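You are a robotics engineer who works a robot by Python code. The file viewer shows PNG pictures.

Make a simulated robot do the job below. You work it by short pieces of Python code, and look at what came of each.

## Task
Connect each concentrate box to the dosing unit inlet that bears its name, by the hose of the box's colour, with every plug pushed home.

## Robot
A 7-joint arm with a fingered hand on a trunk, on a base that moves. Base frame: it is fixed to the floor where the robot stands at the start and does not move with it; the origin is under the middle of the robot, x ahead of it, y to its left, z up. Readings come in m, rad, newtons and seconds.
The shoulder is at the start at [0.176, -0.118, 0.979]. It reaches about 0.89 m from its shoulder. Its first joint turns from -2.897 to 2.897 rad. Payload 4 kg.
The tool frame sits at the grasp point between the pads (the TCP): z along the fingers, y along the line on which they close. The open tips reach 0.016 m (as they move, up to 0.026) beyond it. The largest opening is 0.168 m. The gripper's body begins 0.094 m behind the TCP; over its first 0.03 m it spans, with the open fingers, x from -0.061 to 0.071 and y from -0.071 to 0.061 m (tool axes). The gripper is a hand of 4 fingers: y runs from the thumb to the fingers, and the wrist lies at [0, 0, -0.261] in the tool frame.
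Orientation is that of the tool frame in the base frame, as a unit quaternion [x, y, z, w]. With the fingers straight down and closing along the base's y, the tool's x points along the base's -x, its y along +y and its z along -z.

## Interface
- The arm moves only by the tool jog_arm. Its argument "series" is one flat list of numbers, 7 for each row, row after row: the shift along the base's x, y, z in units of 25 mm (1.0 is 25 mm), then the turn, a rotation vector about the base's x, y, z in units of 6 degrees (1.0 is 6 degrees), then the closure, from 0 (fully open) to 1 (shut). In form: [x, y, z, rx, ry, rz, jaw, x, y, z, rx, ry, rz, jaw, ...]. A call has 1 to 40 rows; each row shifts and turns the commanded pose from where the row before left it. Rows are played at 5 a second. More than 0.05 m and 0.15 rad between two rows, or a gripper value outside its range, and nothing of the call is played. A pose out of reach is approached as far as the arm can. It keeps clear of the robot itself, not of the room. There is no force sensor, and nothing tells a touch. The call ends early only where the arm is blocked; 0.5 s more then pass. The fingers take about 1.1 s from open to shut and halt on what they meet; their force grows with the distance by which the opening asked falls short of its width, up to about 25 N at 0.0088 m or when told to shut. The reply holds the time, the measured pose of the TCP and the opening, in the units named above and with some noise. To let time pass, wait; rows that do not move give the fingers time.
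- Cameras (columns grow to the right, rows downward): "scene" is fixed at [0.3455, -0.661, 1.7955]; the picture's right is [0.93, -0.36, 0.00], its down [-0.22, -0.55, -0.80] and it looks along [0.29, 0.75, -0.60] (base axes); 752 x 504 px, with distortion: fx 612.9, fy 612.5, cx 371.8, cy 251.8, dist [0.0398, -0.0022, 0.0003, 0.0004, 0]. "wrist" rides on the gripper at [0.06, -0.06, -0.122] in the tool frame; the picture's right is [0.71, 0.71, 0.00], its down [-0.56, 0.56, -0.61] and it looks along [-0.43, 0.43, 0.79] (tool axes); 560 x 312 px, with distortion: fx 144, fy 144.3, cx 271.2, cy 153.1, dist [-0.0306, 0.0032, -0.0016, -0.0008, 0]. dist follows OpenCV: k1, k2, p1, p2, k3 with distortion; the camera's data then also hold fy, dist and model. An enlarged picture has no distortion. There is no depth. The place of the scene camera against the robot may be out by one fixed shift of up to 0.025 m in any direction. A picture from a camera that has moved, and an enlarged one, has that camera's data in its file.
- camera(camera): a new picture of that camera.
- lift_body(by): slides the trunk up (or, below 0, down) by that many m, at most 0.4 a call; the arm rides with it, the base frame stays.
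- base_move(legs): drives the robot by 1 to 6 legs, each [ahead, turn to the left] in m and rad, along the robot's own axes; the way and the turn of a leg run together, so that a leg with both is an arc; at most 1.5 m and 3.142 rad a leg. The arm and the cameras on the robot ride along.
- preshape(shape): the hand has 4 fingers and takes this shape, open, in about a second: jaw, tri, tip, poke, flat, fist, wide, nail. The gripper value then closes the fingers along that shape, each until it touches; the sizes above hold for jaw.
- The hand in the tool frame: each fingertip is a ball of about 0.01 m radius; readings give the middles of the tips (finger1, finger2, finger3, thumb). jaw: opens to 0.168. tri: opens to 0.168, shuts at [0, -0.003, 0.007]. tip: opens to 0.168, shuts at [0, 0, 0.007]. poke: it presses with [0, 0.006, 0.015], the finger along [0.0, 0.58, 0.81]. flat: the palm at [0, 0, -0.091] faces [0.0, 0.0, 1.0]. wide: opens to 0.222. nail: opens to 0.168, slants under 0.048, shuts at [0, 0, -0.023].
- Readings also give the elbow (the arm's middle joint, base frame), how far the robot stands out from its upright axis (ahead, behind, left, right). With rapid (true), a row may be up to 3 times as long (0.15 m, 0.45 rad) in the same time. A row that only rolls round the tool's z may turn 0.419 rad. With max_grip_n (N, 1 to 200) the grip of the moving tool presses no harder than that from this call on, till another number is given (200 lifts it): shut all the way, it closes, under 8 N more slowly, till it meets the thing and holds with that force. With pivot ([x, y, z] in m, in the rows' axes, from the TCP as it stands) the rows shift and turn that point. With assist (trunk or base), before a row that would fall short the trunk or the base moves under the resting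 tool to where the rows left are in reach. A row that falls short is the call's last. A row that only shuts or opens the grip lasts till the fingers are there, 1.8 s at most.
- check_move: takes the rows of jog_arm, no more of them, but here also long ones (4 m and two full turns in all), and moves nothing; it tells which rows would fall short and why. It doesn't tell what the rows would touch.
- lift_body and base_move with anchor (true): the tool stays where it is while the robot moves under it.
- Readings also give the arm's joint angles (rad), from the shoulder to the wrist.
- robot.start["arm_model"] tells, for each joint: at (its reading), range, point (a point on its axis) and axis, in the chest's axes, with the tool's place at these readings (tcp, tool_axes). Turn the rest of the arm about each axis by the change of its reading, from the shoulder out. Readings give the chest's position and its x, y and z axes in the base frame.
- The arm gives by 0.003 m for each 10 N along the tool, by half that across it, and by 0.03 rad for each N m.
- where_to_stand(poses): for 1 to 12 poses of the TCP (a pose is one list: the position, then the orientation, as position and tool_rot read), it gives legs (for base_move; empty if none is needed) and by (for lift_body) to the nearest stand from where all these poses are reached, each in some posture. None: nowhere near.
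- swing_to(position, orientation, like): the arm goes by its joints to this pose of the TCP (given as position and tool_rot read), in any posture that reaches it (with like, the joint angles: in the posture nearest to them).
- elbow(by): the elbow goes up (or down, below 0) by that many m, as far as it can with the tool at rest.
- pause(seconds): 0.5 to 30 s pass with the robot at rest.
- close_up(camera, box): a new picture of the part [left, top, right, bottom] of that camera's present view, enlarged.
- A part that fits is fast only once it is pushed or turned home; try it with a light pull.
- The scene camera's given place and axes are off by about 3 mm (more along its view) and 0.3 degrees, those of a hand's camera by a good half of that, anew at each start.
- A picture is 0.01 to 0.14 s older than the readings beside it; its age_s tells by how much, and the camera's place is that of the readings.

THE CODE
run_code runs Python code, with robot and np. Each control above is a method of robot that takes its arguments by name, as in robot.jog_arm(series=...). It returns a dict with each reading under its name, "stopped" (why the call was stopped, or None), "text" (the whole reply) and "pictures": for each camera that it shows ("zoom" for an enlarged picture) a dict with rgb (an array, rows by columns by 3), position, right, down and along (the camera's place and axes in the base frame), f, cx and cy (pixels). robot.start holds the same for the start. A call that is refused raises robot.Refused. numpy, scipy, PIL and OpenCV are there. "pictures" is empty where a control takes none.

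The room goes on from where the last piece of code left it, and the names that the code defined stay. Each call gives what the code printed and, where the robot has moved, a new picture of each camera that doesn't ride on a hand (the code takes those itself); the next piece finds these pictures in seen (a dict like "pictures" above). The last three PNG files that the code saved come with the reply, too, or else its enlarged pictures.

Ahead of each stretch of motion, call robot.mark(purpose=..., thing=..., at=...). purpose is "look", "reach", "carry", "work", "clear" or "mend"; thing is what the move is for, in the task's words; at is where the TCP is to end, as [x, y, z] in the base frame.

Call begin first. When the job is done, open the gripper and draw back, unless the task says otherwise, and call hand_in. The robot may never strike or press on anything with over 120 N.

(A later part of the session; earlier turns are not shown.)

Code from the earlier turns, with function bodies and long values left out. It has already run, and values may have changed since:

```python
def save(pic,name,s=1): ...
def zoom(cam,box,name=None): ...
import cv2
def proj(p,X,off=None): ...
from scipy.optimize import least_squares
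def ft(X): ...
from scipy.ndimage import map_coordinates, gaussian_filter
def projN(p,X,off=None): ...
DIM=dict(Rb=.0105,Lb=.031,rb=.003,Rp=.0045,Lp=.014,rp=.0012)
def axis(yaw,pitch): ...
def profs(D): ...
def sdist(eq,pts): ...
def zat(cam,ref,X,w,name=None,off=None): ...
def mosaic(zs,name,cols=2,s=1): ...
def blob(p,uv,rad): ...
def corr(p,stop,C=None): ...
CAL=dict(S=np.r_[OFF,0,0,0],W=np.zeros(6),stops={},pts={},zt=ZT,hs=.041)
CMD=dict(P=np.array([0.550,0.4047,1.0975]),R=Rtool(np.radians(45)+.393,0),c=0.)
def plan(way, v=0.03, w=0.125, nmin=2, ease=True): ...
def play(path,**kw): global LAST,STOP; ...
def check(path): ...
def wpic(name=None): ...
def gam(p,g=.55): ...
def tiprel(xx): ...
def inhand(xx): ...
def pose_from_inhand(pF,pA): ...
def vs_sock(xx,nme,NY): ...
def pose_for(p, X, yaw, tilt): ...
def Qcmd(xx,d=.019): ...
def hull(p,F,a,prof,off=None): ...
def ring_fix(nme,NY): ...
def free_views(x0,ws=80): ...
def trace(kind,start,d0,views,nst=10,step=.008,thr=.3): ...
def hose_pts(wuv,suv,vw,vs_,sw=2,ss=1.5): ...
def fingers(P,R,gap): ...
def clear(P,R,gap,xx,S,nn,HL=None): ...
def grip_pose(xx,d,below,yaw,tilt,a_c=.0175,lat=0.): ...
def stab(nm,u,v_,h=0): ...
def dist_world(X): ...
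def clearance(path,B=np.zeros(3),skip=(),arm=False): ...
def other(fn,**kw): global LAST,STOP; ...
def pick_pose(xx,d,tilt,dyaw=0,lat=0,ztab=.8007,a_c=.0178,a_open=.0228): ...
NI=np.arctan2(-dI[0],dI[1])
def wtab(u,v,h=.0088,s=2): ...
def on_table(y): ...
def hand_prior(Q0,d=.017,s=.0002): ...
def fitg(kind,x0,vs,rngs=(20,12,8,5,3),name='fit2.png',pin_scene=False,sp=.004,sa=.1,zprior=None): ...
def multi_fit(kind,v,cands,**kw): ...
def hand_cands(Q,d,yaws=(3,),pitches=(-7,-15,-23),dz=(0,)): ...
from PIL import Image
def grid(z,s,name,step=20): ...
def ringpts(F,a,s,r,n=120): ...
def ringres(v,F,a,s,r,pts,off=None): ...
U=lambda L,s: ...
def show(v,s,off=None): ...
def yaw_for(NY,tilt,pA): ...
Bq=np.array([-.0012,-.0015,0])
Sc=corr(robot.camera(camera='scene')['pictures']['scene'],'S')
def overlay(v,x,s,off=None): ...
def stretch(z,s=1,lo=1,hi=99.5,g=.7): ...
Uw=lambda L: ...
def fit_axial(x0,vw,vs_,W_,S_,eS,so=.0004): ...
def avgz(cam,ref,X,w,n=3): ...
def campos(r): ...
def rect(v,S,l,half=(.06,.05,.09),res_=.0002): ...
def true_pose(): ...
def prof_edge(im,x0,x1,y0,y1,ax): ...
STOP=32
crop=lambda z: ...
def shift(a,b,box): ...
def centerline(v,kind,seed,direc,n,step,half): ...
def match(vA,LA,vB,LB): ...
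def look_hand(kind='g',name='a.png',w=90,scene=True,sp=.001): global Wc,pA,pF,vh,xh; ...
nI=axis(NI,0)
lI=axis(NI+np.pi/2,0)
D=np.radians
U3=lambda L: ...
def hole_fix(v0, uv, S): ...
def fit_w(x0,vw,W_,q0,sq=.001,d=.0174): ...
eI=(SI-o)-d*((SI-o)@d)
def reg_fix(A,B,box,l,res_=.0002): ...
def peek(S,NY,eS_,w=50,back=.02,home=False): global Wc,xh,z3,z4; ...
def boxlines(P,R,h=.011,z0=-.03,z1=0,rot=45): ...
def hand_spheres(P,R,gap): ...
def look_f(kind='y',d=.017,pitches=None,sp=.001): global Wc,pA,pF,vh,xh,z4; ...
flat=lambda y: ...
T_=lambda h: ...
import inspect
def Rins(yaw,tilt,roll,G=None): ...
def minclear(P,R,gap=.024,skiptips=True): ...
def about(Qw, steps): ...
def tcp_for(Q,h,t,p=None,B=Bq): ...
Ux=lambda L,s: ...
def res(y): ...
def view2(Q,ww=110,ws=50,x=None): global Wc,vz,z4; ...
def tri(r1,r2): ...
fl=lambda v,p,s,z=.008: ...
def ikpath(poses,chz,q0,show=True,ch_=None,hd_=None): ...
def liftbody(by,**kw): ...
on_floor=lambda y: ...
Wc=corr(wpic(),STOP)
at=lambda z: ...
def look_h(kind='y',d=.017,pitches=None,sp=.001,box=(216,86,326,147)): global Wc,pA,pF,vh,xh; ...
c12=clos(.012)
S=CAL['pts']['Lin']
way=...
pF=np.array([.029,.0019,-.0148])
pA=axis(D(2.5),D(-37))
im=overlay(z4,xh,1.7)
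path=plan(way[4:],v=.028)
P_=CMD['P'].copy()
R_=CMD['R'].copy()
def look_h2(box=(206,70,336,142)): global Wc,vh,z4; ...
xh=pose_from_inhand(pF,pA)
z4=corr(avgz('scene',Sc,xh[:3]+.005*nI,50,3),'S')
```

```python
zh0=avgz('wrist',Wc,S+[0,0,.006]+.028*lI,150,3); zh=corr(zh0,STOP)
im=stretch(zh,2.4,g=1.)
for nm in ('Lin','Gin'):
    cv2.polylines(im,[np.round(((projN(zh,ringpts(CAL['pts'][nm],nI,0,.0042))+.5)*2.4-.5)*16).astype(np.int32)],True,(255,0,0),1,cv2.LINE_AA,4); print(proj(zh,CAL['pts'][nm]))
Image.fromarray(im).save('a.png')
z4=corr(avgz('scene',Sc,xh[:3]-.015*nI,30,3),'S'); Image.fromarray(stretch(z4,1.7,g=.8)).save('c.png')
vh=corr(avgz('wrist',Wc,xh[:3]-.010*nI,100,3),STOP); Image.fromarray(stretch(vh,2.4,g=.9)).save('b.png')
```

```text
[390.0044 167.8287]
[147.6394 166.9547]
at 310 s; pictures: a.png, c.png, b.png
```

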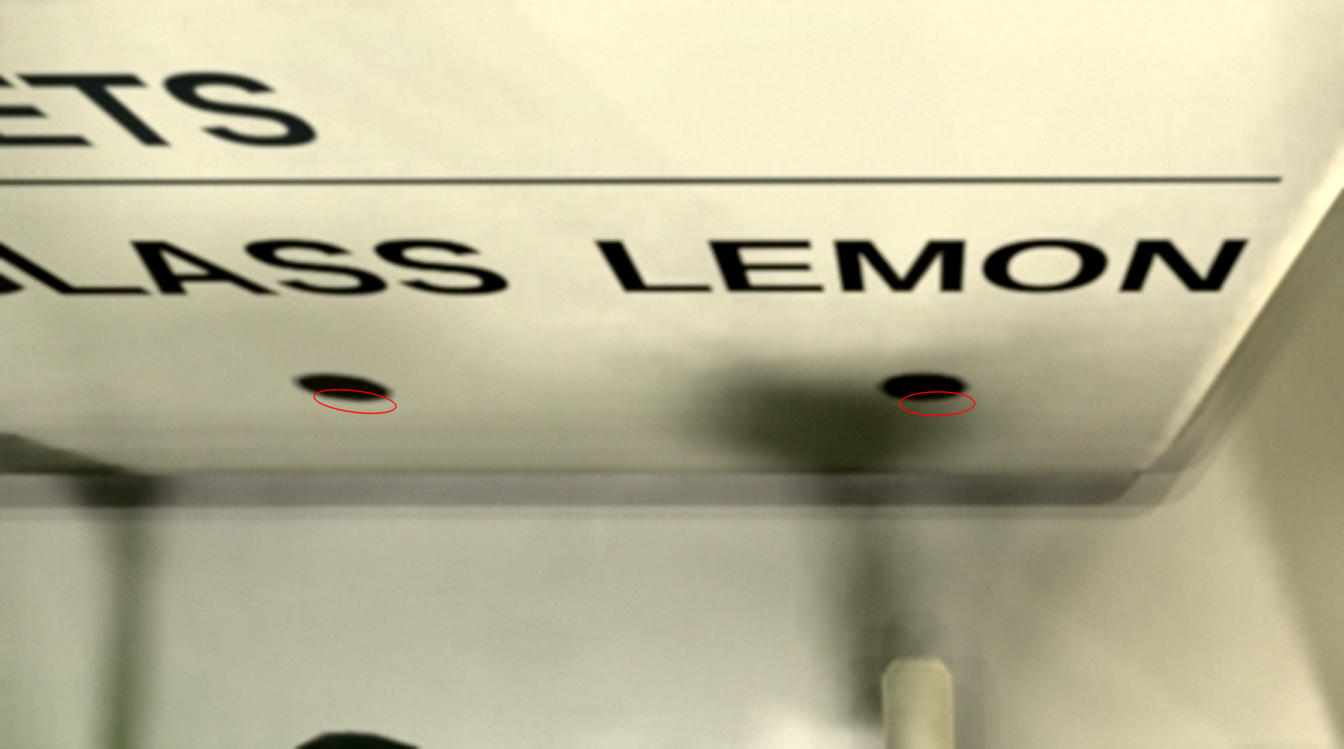

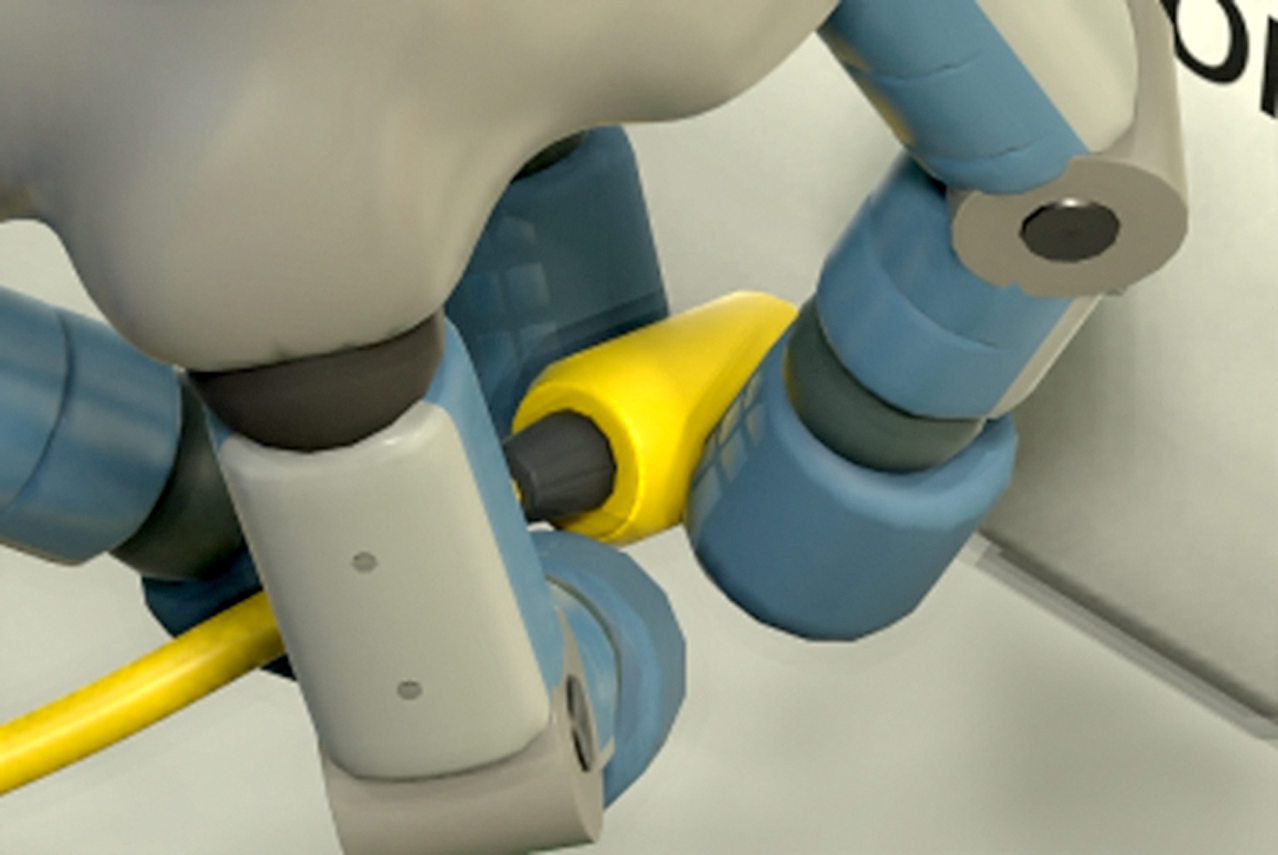

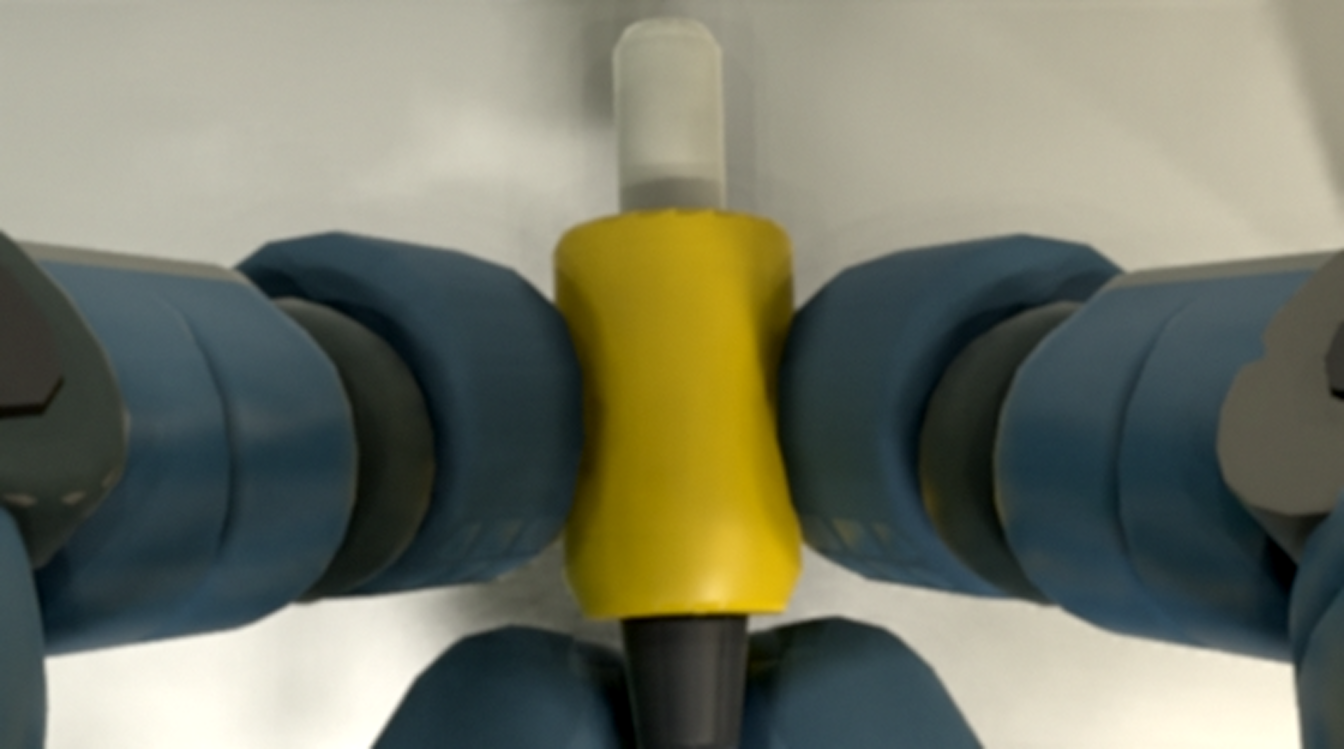

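```python
def joint(x0,vw,W_,vs_,S_,holes=(),vhole=None,eS=np.zeros(3),so=.0003,se=.002):
    # plug pose (world), hand shift e and scene offset from wrist and scene outline points
    pr=profs(DIM); Lb=DIM['Lb']
    def terms(v,F,a,Dd,off,k):
        r=[]
        if 'sil' in Dd: r.append(sdist(hull(v,F,a,pr[0],off)[1],Dd['sil'])/k)
        if 'pin' in Dd: r.append(sdist(hull(v,F,a,pr[1],off)[1],Dd['pin'])/k)
        if 'base' in Dd: r.append(ringres(v,F,a,-Lb,.005,Dd['base'],off)/(1.5*k))
        if 'rel' in Dd: r.append(ringres(v,F,a,-Lb-.010,.0038,Dd['rel'],off)/(1.5*k))
        return r
    def res(y):
        F=y[:3]; a=axis(y[3],y[4]); e=y[5:8]; off=eS+y[8]*vs_['right']+y[9]*vs_['down']
        r=terms(vw,F,a,W_,e,1.3)+terms(vs_,F,a,S_,off,1.5)+[e/se,y[8:10]/so]
        for X,uv in holes: r.append((proj(vhole,X,e)-uv)/.5)
        return np.concatenate(r)
    s=least_squares(res,np.r_[x0,np.zeros(5)],x_scale=[.001]*3+[.05]*2+[.001]*5); y=s.x
    C=np.linalg.inv(s.jac.T@s.jac); print('res',s.fun.round(1)); print('e mm',(y[5:8]*1e3).round(1),'scene',(y[8:]*1e3).round(2),'sd mm',(np.sqrt(np.diag(C))[:3]*1e3).round(2),'deg',np.degrees(np.sqrt(np.diag(C))[3:5]).round(1))
    off=eS+y[8]*vs_['right']+y[9]*vs_['down']
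    mosaic([overlay(vw,y[:5],1.6,y[5:8]),overlay(vs_,y[:5],1.,off)],'a.png',2)
    e=np.zeros(6); e[:3]=y[5:8]; CAL['stops'][STOP]=CAL['stops'].get(STOP,np.zeros(6))+e
    return y[:5]
hL,_=blob(zh,Ux((925,386),2.4),14); hG,_=blob(zh,Ux((343,387),2.4),14); print(hL,hG)
W_={'pin':Ux([(616,70),(618,140),(621,205),(721,60),(723,130),(725,205),(668,18),(640,22),(700,23)],2.4),
    'sil':Ux([(556,255),(556,295),(575,226),(620,213),(675,209),(730,213),(775,222),(793,255),(793,305),(565,555),(801,550),(610,618),(760,613)],2.4),
    'base':Ux([(622,619),(685,615),(748,616)],2.4)}
S_={'sil':Ux([(550,365),(600,343),(660,317),(705,298),(745,291),(775,296),(797,308),(513,420),(528,385),(615,545),(650,535),(683,523)],1.7),'base':Ux([(563,409),(595,422),(613,455),(613,490),(595,510)],1.7)}
xh=joint(xh,vh,W_,z4,S_,[(CAL['pts']['Lin'],hL),(CAL['pts']['Gin'],hG)],zh,eI)
pF,pA=inhand(xh); tiprel(xh); vs_sock(xh,'Lin',NI); print(true_pose()[0]-CMD['P'])
zc=corr(zat('scene',Sc,ft([.85,.03,1.02]),110),'S'); Image.fromarray(stretch(zc,1.6)).save('c.png')
```

```text
[376.1585 169.9732] [142.5512 160.9967]
res [ 0.5  0.6  1.3  1.5  1.4  0.8  1.7  0.7  0.4  0.1  1.6  2.8  2.4  0.1
  0.1 -0.3 -0.4 -0.2 -0.1  2.1  1.9  1.4  2.2  1.6  2.3  0.7  0.6  0.3
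 -0.1 -2.2 -1.6 -1.   0.3  0.1 -0.7  0.2  1.3 -0.2 -0.1 -0.6 -1.  -0.9
 -0.1 -1.8  1.9  4.1 -4.2  3.5 -8.9 -2.9  7.4]
e mm [-0.3 -3.7  3.8] scene [ 1.23 -1.25] sd mm [0.14 0.18 0.4 ] deg [0.3 0.5]
in hand: F [ 0.0296  0.0017 -0.0155] yaw 1.7 pitch -32.1
  tip along -0.0169 lat -0.0174 up 0.0012
  tip along -0.0395 lat -0.0089 up -0.0093
  tip along -0.0396 lat 0.0077 up -0.0092
  tip along -0.0165 lat 0.0140 up 0.0004
tip vs socket mm: along -29.8 left -1.2 up 8.6 | yaw 1.4 pitch -9.7
[-0.0017 -0.0025  0.0017]
at 312 s; pictures: a.png, c.png
```

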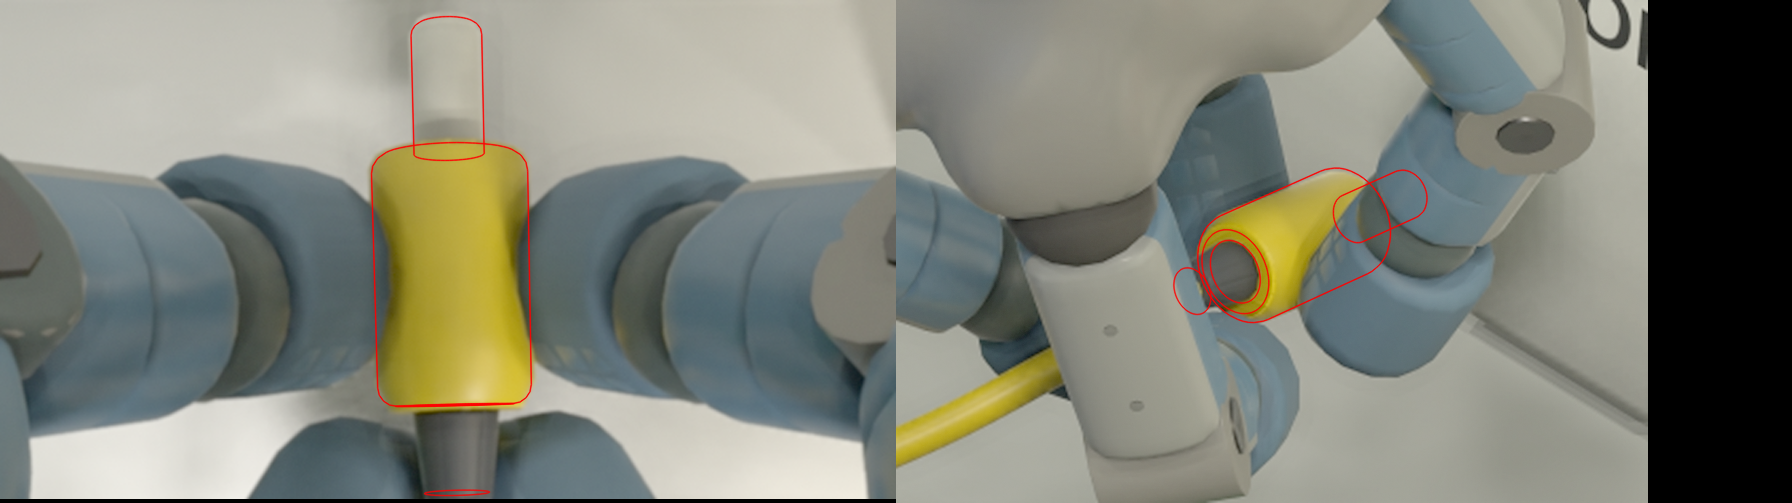

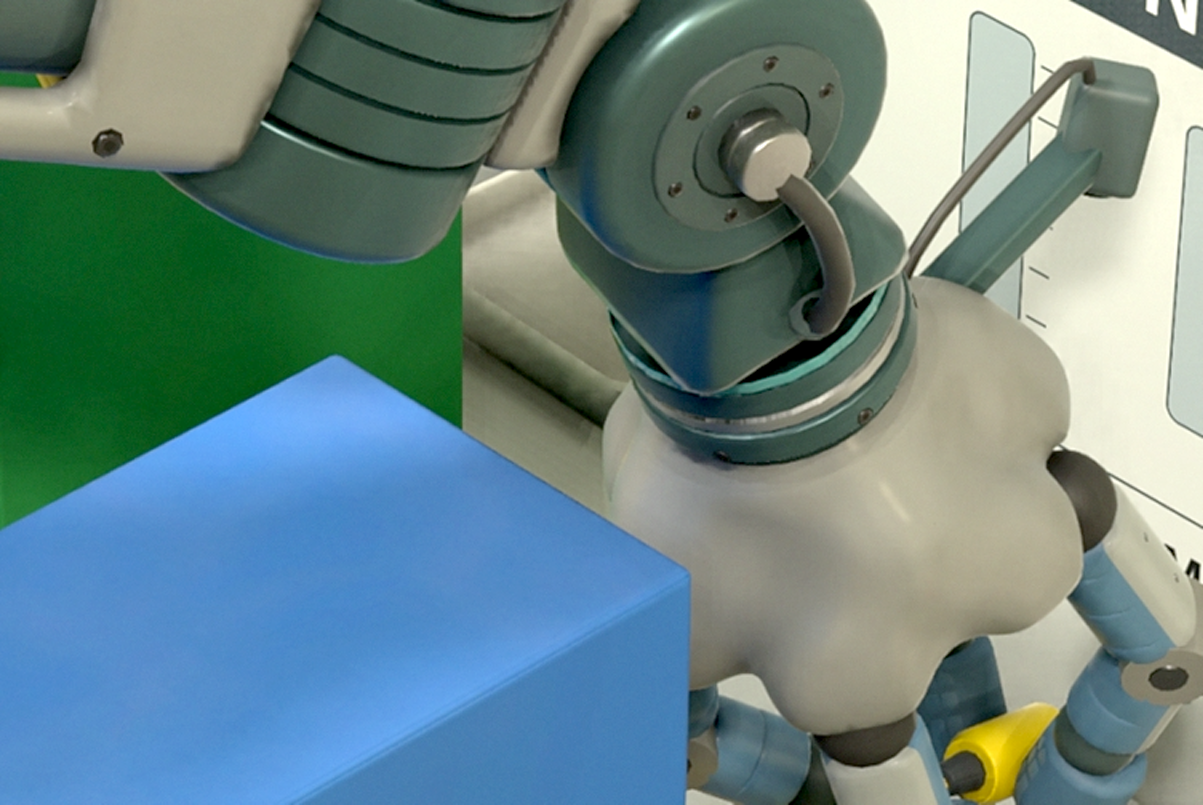

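```python
src=inspect.getsource(joint).replace("def terms(v,F,a,Dd,off,k):","def terms(v,F,a,Dd,off,k,bi):").replace("Dd['sil'])/k)","Dd['sil'])/k-bi/k)").replace("Dd['pin'])/k)","Dd['pin'])/k-bi/k)").replace("terms(vw,F,a,W_,e,1.3)+terms(vs_,F,a,S_,off,1.5)+[e/se,y[8:10]/so]","terms(vw,F,a,W_,e,1.3,y[10])+terms(vs_,F,a,S_,off,1.5,y[11])+[e/se,y[8:10]/so,y[10:12]/1.]").replace("np.zeros(5)]","np.zeros(7)]").replace("+[.001]*5)","+[.001]*5+[1,1])").replace("(y[8:]*1e3).round(2),","(y[8:10]*1e3).round(2),'bias',y[10:].round(1),")
exec(src); JSRC=src
CAL['stops'].pop(STOP)
g=gaussian_filter(zh['rgb'].mean(2),.5); sub=g[150:172,360:410]; m=sub<(np.percentile(sub,3)+.35*(np.percentile(sub,50)-np.percentile(sub,3))); yy,xx=np.nonzero(m); print(xx.mean()+360,yy.mean()+150,m.sum())
hL=Ux((925,386.5),2.4)
xh=joint(xh,vh,W_,z4,S_,[(CAL['pts']['Lin'],hL),(CAL['pts']['Gin'],hG)],zh,eI)
pF,pA=inhand(xh); tiprel(xh); vs_sock(xh,'Lin',NI); print(true_pose()[0]-CMD['P'])
```

```text
383.83534136546183 160.95983935742973 249
res [-0.2 -0.1  0.7  0.6  0.3 -0.3  0.7 -0.3 -0.7 -0.2 -0.   1.1  0.9 -0.7
 -0.6 -0.9 -0.8 -0.7 -0.7  1.1  1.   0.6  1.3  0.8  1.5  0.1  0.3  0.4
  0.3 -1.1 -0.2  0.4 -0.4 -0.5 -0.6  0.4  1.3 -0.5 -0.3 -0.6 -0.6 -0.6
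 -0.5 -0.8 -0.2 -0.  -1.6  0.6  0.3  0.8  1.1 -1.1 -1.2]
e mm [-0.9 -1.7 -0.3] scene [-0.01 -0.48] bias [0.6 0.3] sd mm [0.14 0.17 0.42] deg [0.3 0.5]
in hand: F [ 0.0302  0.0016 -0.0141] yaw 2.1 pitch -33.3
  tip along -0.0167 lat -0.0173 up -0.0006
  tip along -0.0390 lat -0.0087 up -0.0115
  tip along -0.0391 lat 0.0080 up -0.0114
  tip along -0.0161 lat 0.0141 up -0.0013
tip vs socket mm: along -29.7 left 1.0 up 5.6 | yaw 1.8 pitch -10.9
[-0.0023 -0.0005 -0.0024]
at 312 s; pictures: a.png
```

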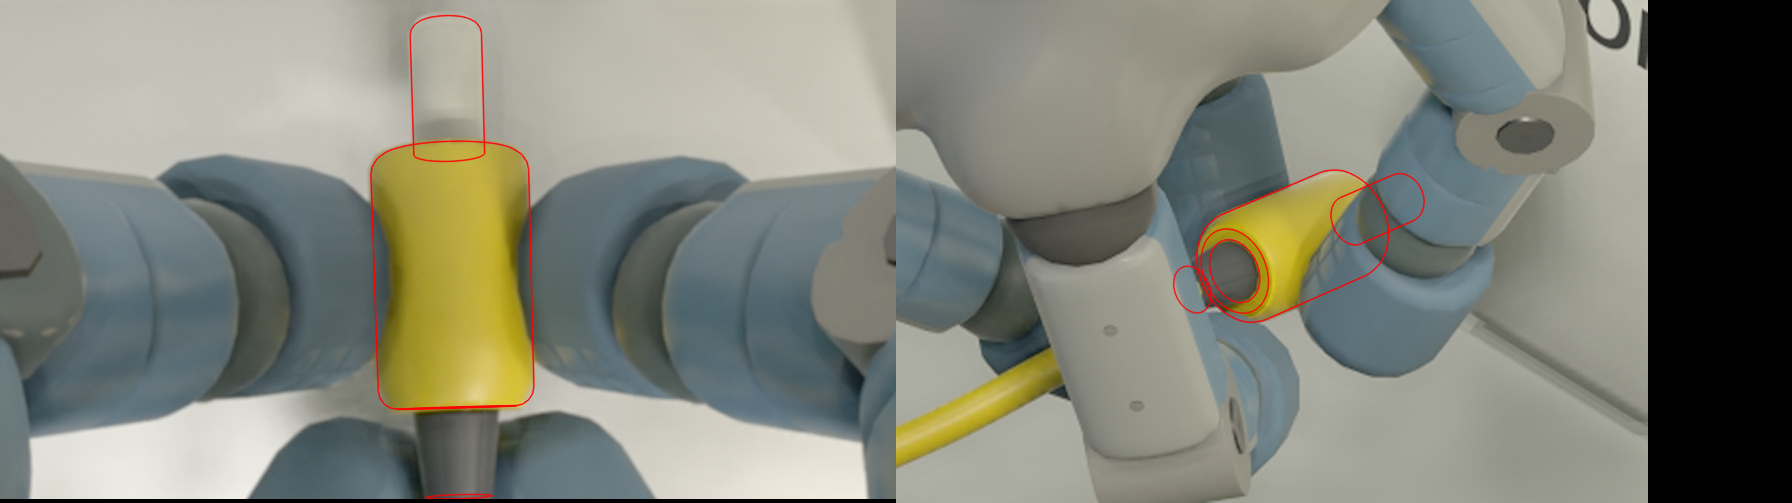

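```python
pT=pF+DIM['Lp']*pA; hy=NI-D(1.5)
Gm=pose_for(pT,S-.014*nI+[0,0,.002],hy,D(28)); Ge=pose_for(pT,S-.005*nI,hy,D(32.3))
path=plan([(Gm,hy,D(28),c12),(Ge,hy,D(32.3),c12)],v=.008,w=.05)
Bt=true_pose()[0]-CMD['P']; clearance(path,Bt,arm=True); check(path)
clearance([(Ge+.019*nI,path[-1][1],c12)],Bt,arm=True)
play(path,max_grip_n=7)
Wc=corr(wpic(),STOP); xh=pose_from_inhand(pF,pA)
zh=corr(avgz('wrist',Wc,S+[0,0,.006]+.028*lI-.01*nI,150,3),STOP); Image.fromarray(stretch(zh,2.4,g=1.)).save('a.png')
vh=corr(avgz('wrist',Wc,xh[:3]-.004*nI,110,3),STOP); Image.fromarray(stretch(vh,2.4,g=.9)).save('b.png')
z4=corr(avgz('scene',Sc,xh[:3]-.008*nI,40,3),'S'); Image.fromarray(stretch(z4,1.7,g=.8)).save('c.png')
```

```text
clear mm: {'blue': (5, 'j7', 5), 'du': (22, 'mid', 5), 'sign': (36, 'mid', 5), 'table': (18, 'tip', 5)} [-0.8   1.25  0.95  1.19 -0.25  0.47  2.11]
6 rows: every row is in reach
fingertips at the last pose, as now bent (base frame): [[0.927, 0.4, 0.844], [0.903, 0.399, 0.836], [0.896, 0.415, 0.836], [0.916, 0.429, 0.845]]
clear mm: {'blue': (12, 'wrist', 0), 'du': (3, 'mid', 0), 'sign': (23, 'mid', 0), 'table': (18, 'tip', 0)} [-0.74  1.17  0.99  1.11 -0.24  0.5   2.13]
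stop 109 t 313.5 stopped None pos [0.9047 0.4082 0.8427] err mm [-2.5  0.8 -1.3] rot err [-0.0028  0.0046  0.0009] gap 0.0272
  q [-0.805, 1.255, 0.962, 1.15, -0.248, 0.499, 2.114] chest [0.1626, 0.1943, 1.0573] tips [[0.0217, -0.0001, 0.007], [-0.0001, 0.0119, 0.0024], [-0.0134, 0.0002, 0.0025], [0.0002, -0.0218, 0.0063]]
at 318 s; pictures: scene, a.png, b.png, c.png
```

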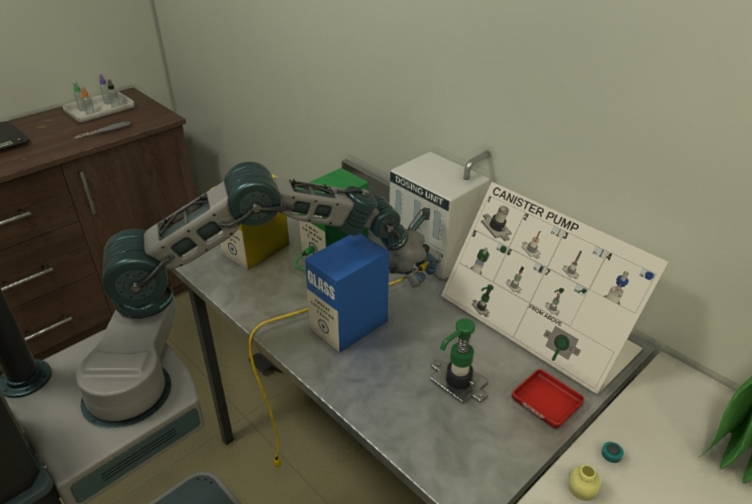

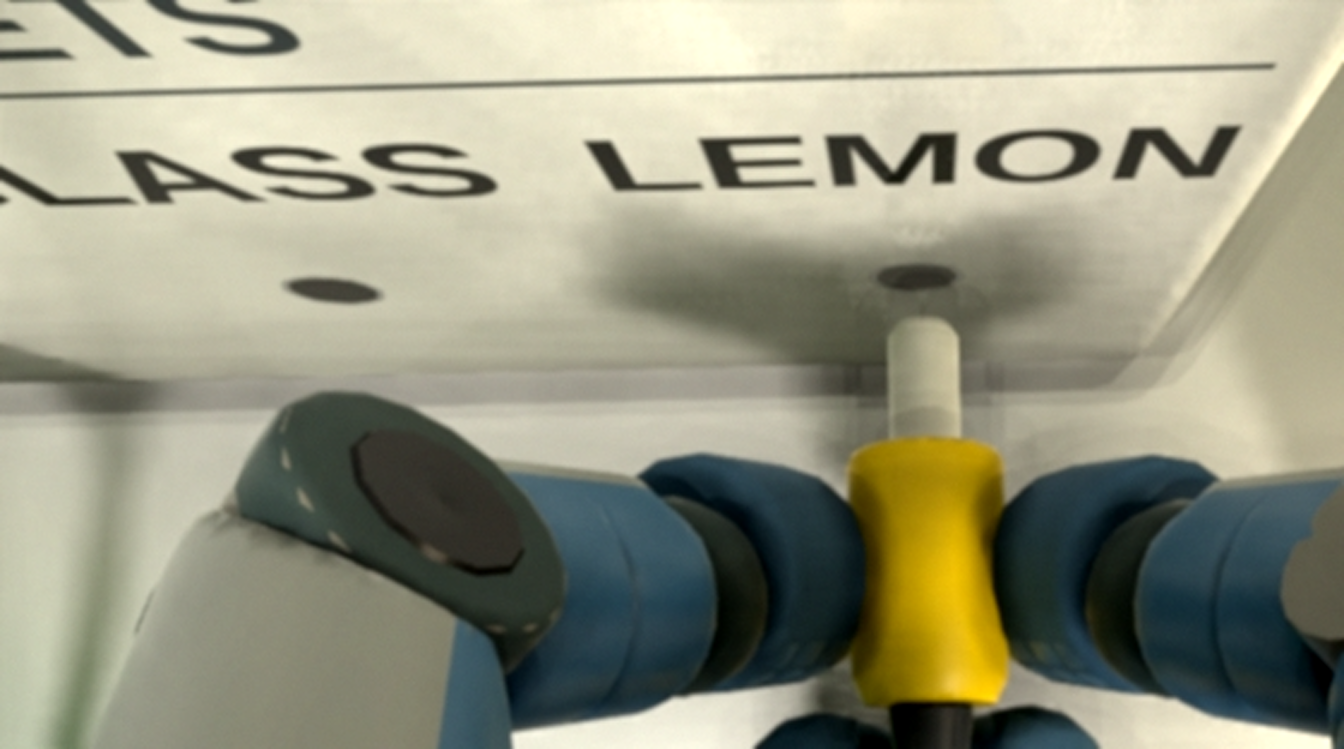

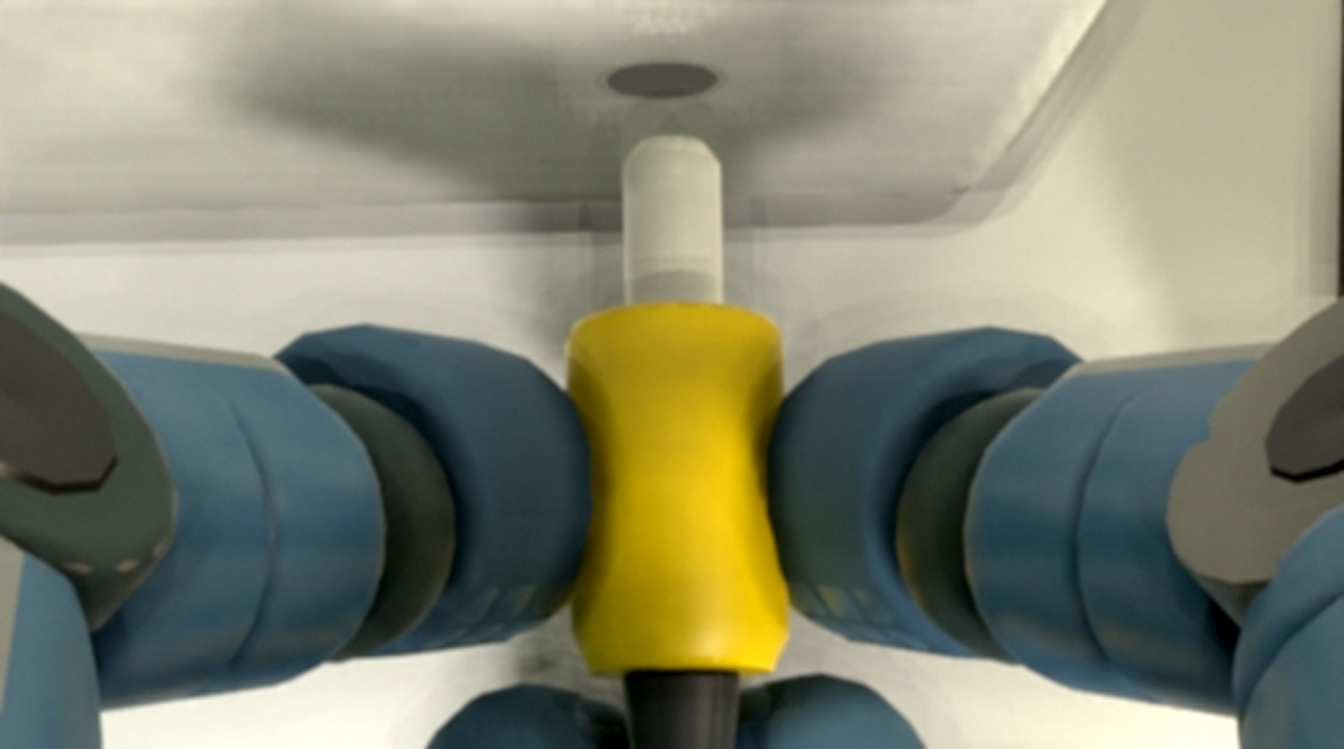

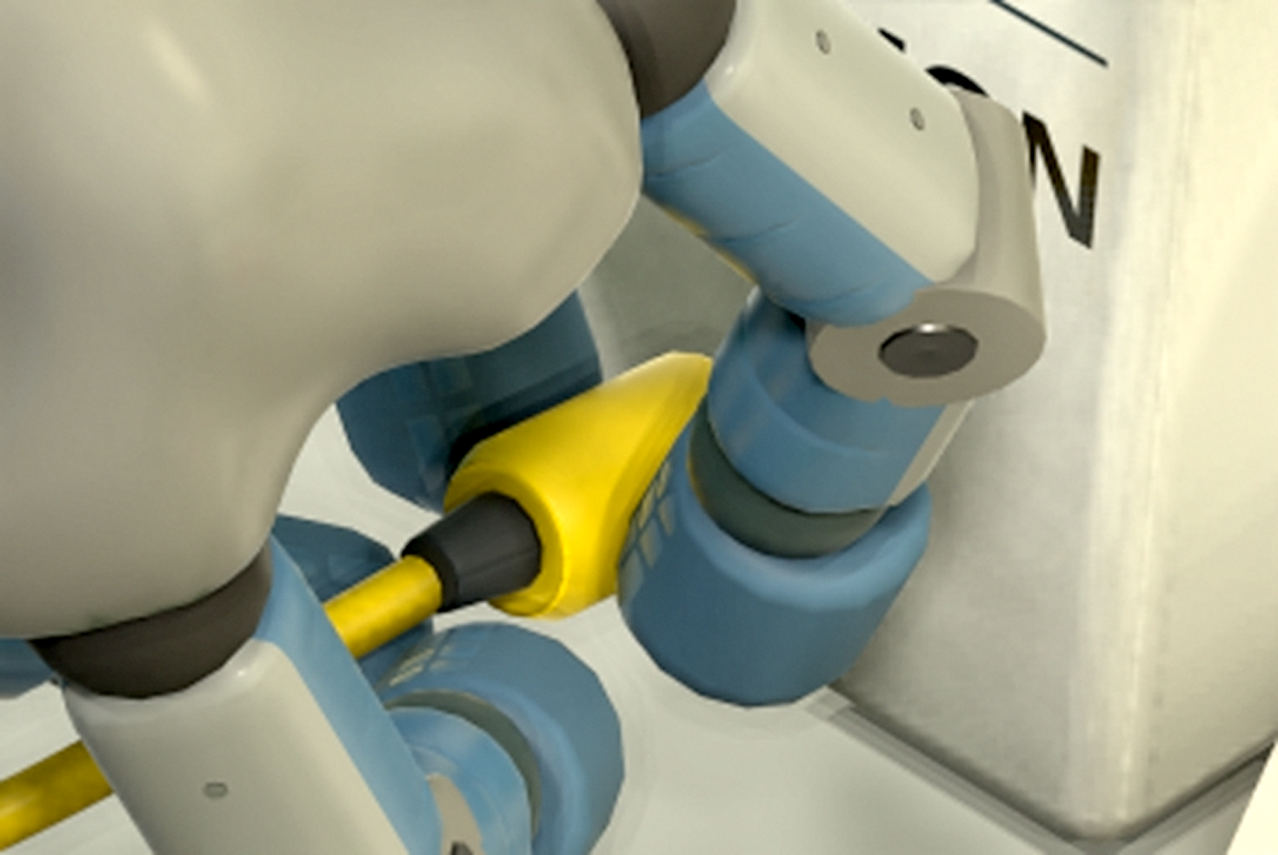

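```python
W_={'pin':Ux([(623,185),(624,240),(626,298),(721,175),(722,240),(723,298),(670,136),(645,140),(698,141)],2.4),
    'sil':Ux([(568,350),(569,385),(580,320),(625,306),(675,303),(725,305),(765,315),(782,345),(783,390),(574,625),(789,625),(600,674),(760,670)],2.4),
    'base':Ux([(626,676),(682,671),(738,673)],2.4)}
S_={'sil':Ux([(480,447),(540,413),(600,385),(640,365),(672,353),(705,355),(445,500),(456,472),(530,614),(555,617),(590,605),(615,594)],1.7),'base':Ux([(495,492),(525,510),(540,545),(535,578)],1.7),'rel':Ux([(403,553),(440,611)],1.7)}
xh=joint(xh,vh,W_,z4,S_,[(CAL['pts']['Lin'],Ux((917,277),2.4)),(CAL['pts']['Gin'],Ux((333,290),2.4))],zh,eI)
pF,pA=inhand(xh); tiprel(xh); vs_sock(xh,'Lin',NI); print(true_pose()[0]-CMD['P'])
# check of the scene offset against the lettering and the green plug
zg=corr(avgz('scene',Sc,CAL['pts']['Gin']+.065*lI-.015*nI,40,2),'S'); Image.fromarray(overlay(zg,np.r_[CAL['pts']['Gin']+.065*lI+.0005*nI,NI,0],1.5,eI)).save('b.png'); print(CAL['pts'])
```

```text
res [-0.2 -0.4  1.2  0.1 -0.5 -0.2  0.8 -0.4 -0.4 -0.6  0.3  0.8  0.3  0.
 -0.  -0.3 -0.3 -0.3 -0.3  0.7  0.7  0.1  1.2 -0.2  1.  -0.4  0.6 -0.4
 -0.6 -0.7  0.7  0.7 -0.7 -2.1 -0.6  1.   1.8 -1.1 -1.  -1.5 -1.5 -0.2
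 -1.5 -0.6 -1.6 -0.  -0.3 -0.8  0.6 -0.4  0.5  1.  -0.7 -0.9]
e mm [-1.1 -3.3 -0. ] scene [-0.09 -0.25] bias [ 0.6 -0.4] sd mm [0.14 0.17 0.44] deg [0.3 0.5]
in hand: F [ 0.0296  0.0016 -0.0154] yaw 1.4 pitch -36.7
  tip along -0.0167 lat -0.0166 up -0.0018
  tip along -0.0384 lat -0.0092 up -0.0124
  tip along -0.0389 lat 0.0085 up -0.0131
  tip along -0.0164 lat 0.0140 up -0.0011
tip vs socket mm: along -5.3 left -0.6 up -1.0 | yaw -0.3 pitch -4.7
[-0.0025 -0.0012 -0.0015]
{'Fbox': array([0.6853, 0.59  , 0.845 ]), 'Fin': array([0.9042, 0.5481, 0.8451]), 'Gbox': array([0.6215, 0.3019, 0.8451]), 'Gin': array([0.9286, 0.4879, 0.8449]), 'Lbox': array([0.4909, 0.6632, 0.845 ]), 'Lin': array([0.9529, 0.4272, 0.845 ]), 'cBL': array([0.6036, 0.3504, 0.8012]), 'cBR': array([0.6424, 0.2557, 0.8015]), 'cDR': array([0.969 , 0.3996, 0.8013]), 'cFL': array([0.6666, 0.6382, 0.8014]), 'cFR': array([0.7063, 0.5441, 0.8013]), 'cLB': array([0.6459, 0.6897, 0.8012]), 'cLR': array([0.5165, 0.6198, 0.8013]), 'lF': array([0.7062, 0.5441, 0.9224]), 'lG': array([0.6415, 0.2551, 0.9229]), 'lL': array([0.5156, 0.6189, 0.9233]), 'pb1': array([0.6214, 0.4307, 0.81  ])}
at 321 s; pictures: a.png, b.png
```

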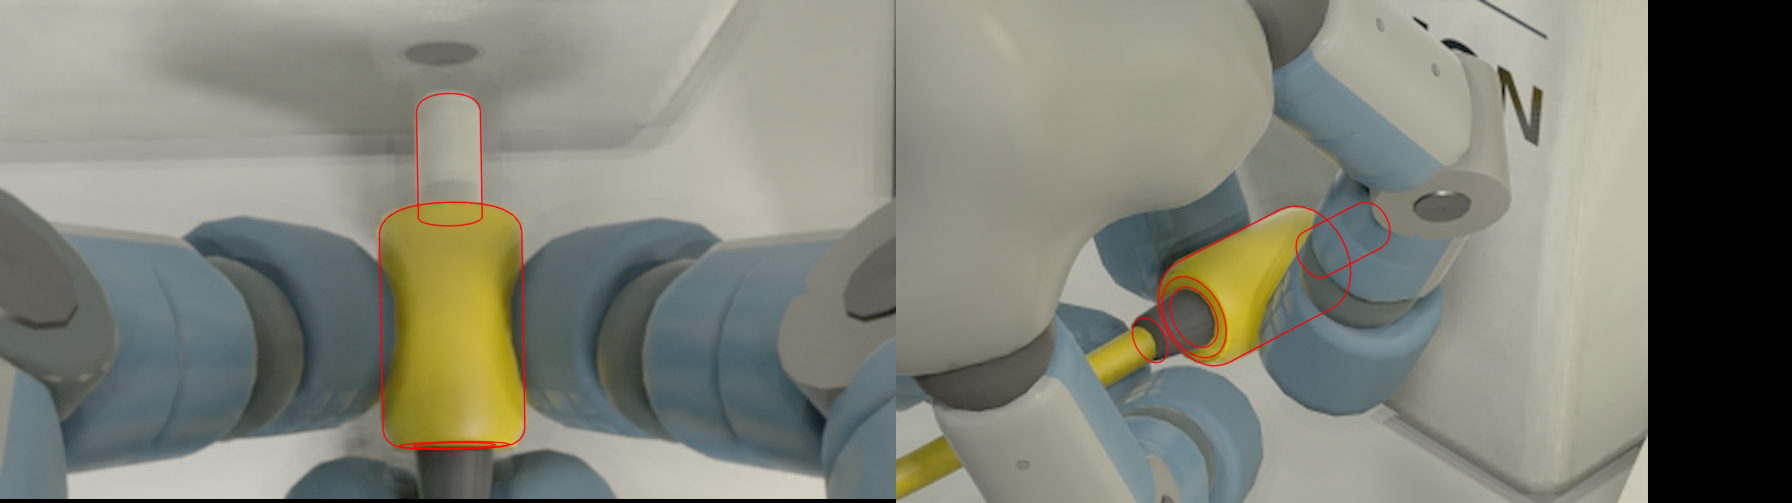

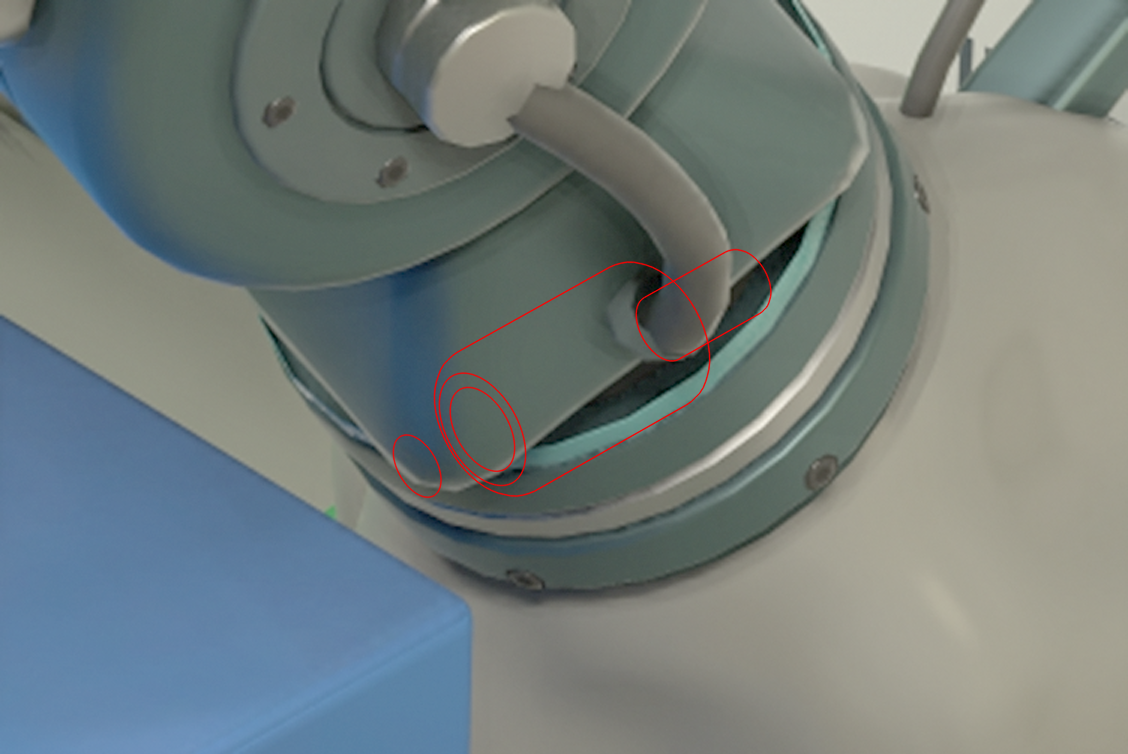

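```python
P_=CMD['P'].copy(); R_=CMD['R'].copy(); Z_=np.array([0,0,1.])
def mv(steps,c,**kw):
    P_=CMD['P'].copy(); R_=CMD['R'].copy()
    return play([(P_+a*1e-3*nn_+l*1e-3*ll_+z*1e-3*Z_,R_,c) for a,l,z in steps],**kw)
nn_,ll_=nI,lI
robot.mark(purpose='work',thing='yellow plug into the LEMON inlet',at=(P_+.02*nI).tolist())
mv([(2,.6,.9),(4.5,.6,.9),(7,.6,.8),(9.5,.6,.5)],c12,max_grip_n=7)
def peek2(S,NY,eS_,wb=(221,92,321,148)):
    global Wc,vh,z4,xh
    Wc=corr(wpic(),STOP); n_=axis(NY,0)
    ims=[zoom('wrist',wb) for i in range(2)]; z=dict(ims[-1]); z['rgb']=np.mean([np.asarray(i['rgb'],float) for i in ims],0); vh=corr(z,STOP)
    z4=corr(avgz('scene',Sc,S-.018*n_,40,3),'S')
    Image.fromarray(stretch(vh,2.,g=.9)).save('a.png'); Image.fromarray(overlay(z4,np.r_[S+.0005*n_,NY,0],1.5,eS_)).save('b.png')
peek2(S,NI,eI,(216,80,326,141))
```

```text
stop 110 t 322.6 stopped None pos [0.912  0.412  0.8429] err mm [-3.8  0.4 -1.6] rot err [-0.0047  0.0066  0.0026] gap 0.0273
  q [-0.78, 1.22, 0.974, 1.124, -0.243, 0.515, 2.122] chest [0.1601, 0.1946, 1.0584] tips [[0.0217, -0.0001, 0.007], [-0.0001, 0.0119, 0.0024], [-0.0134, 0.0002, 0.0025], [0.0002, -0.0218, 0.0063]]
at 324 s; pictures: scene, a.png, b.png
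```

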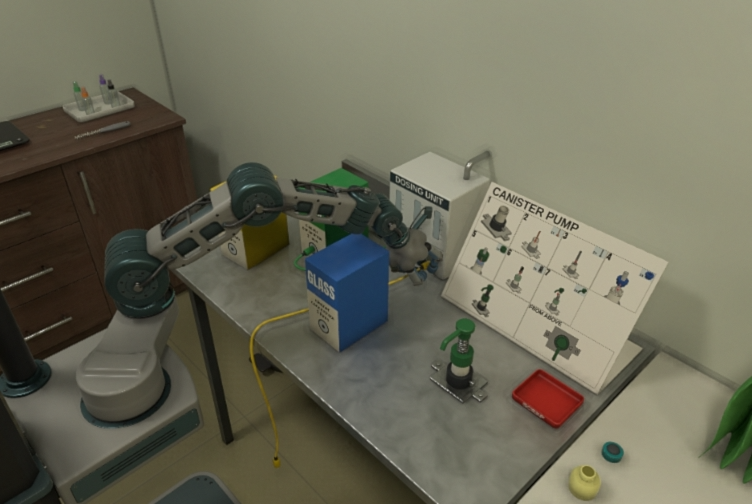

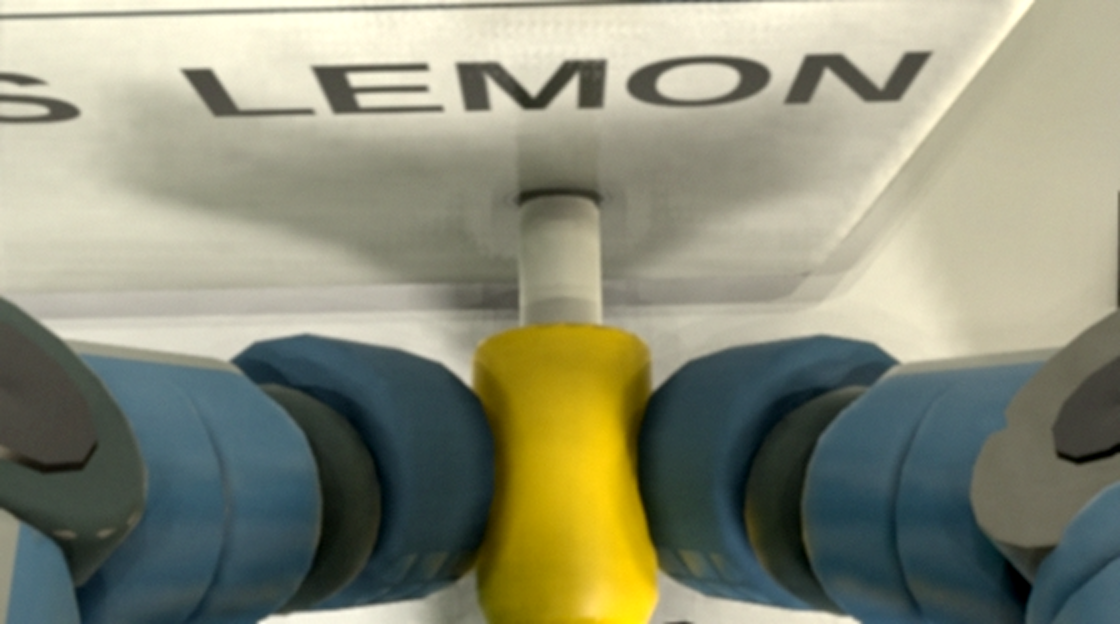

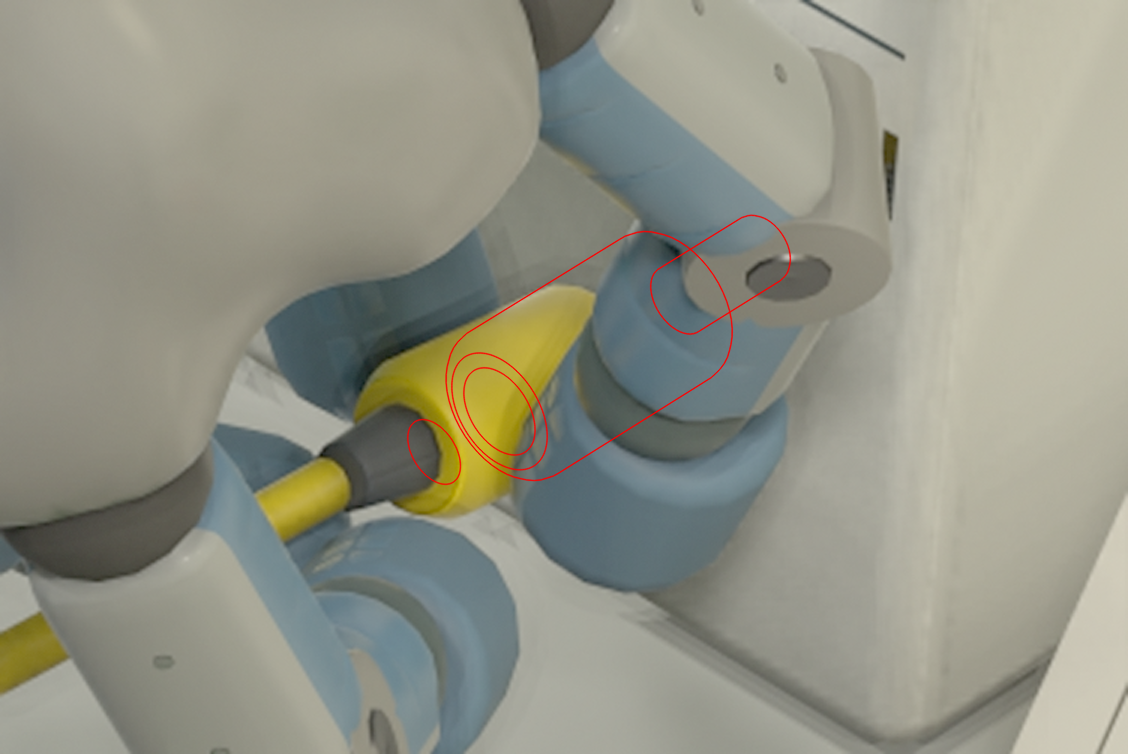

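```python
vh=corr(avgz('wrist',Wc,S-.020*nI,110,3),STOP); Image.fromarray(stretch(vh,2.4,g=.9)).save('a.png')
z4=corr(avgz('scene',Sc,S-.022*nI,36,3),'S'); Image.fromarray(stretch(z4,1.7,g=.8)).save('b.png')
zt2=corr(avgz('wrist',Wc,S-.003*nI,40,3),STOP); Image.fromarray(stretch(zt2,2.,g=.9)).save('c.png')
```

```text
at 325 s; pictures: a.png, b.png, c.png
```

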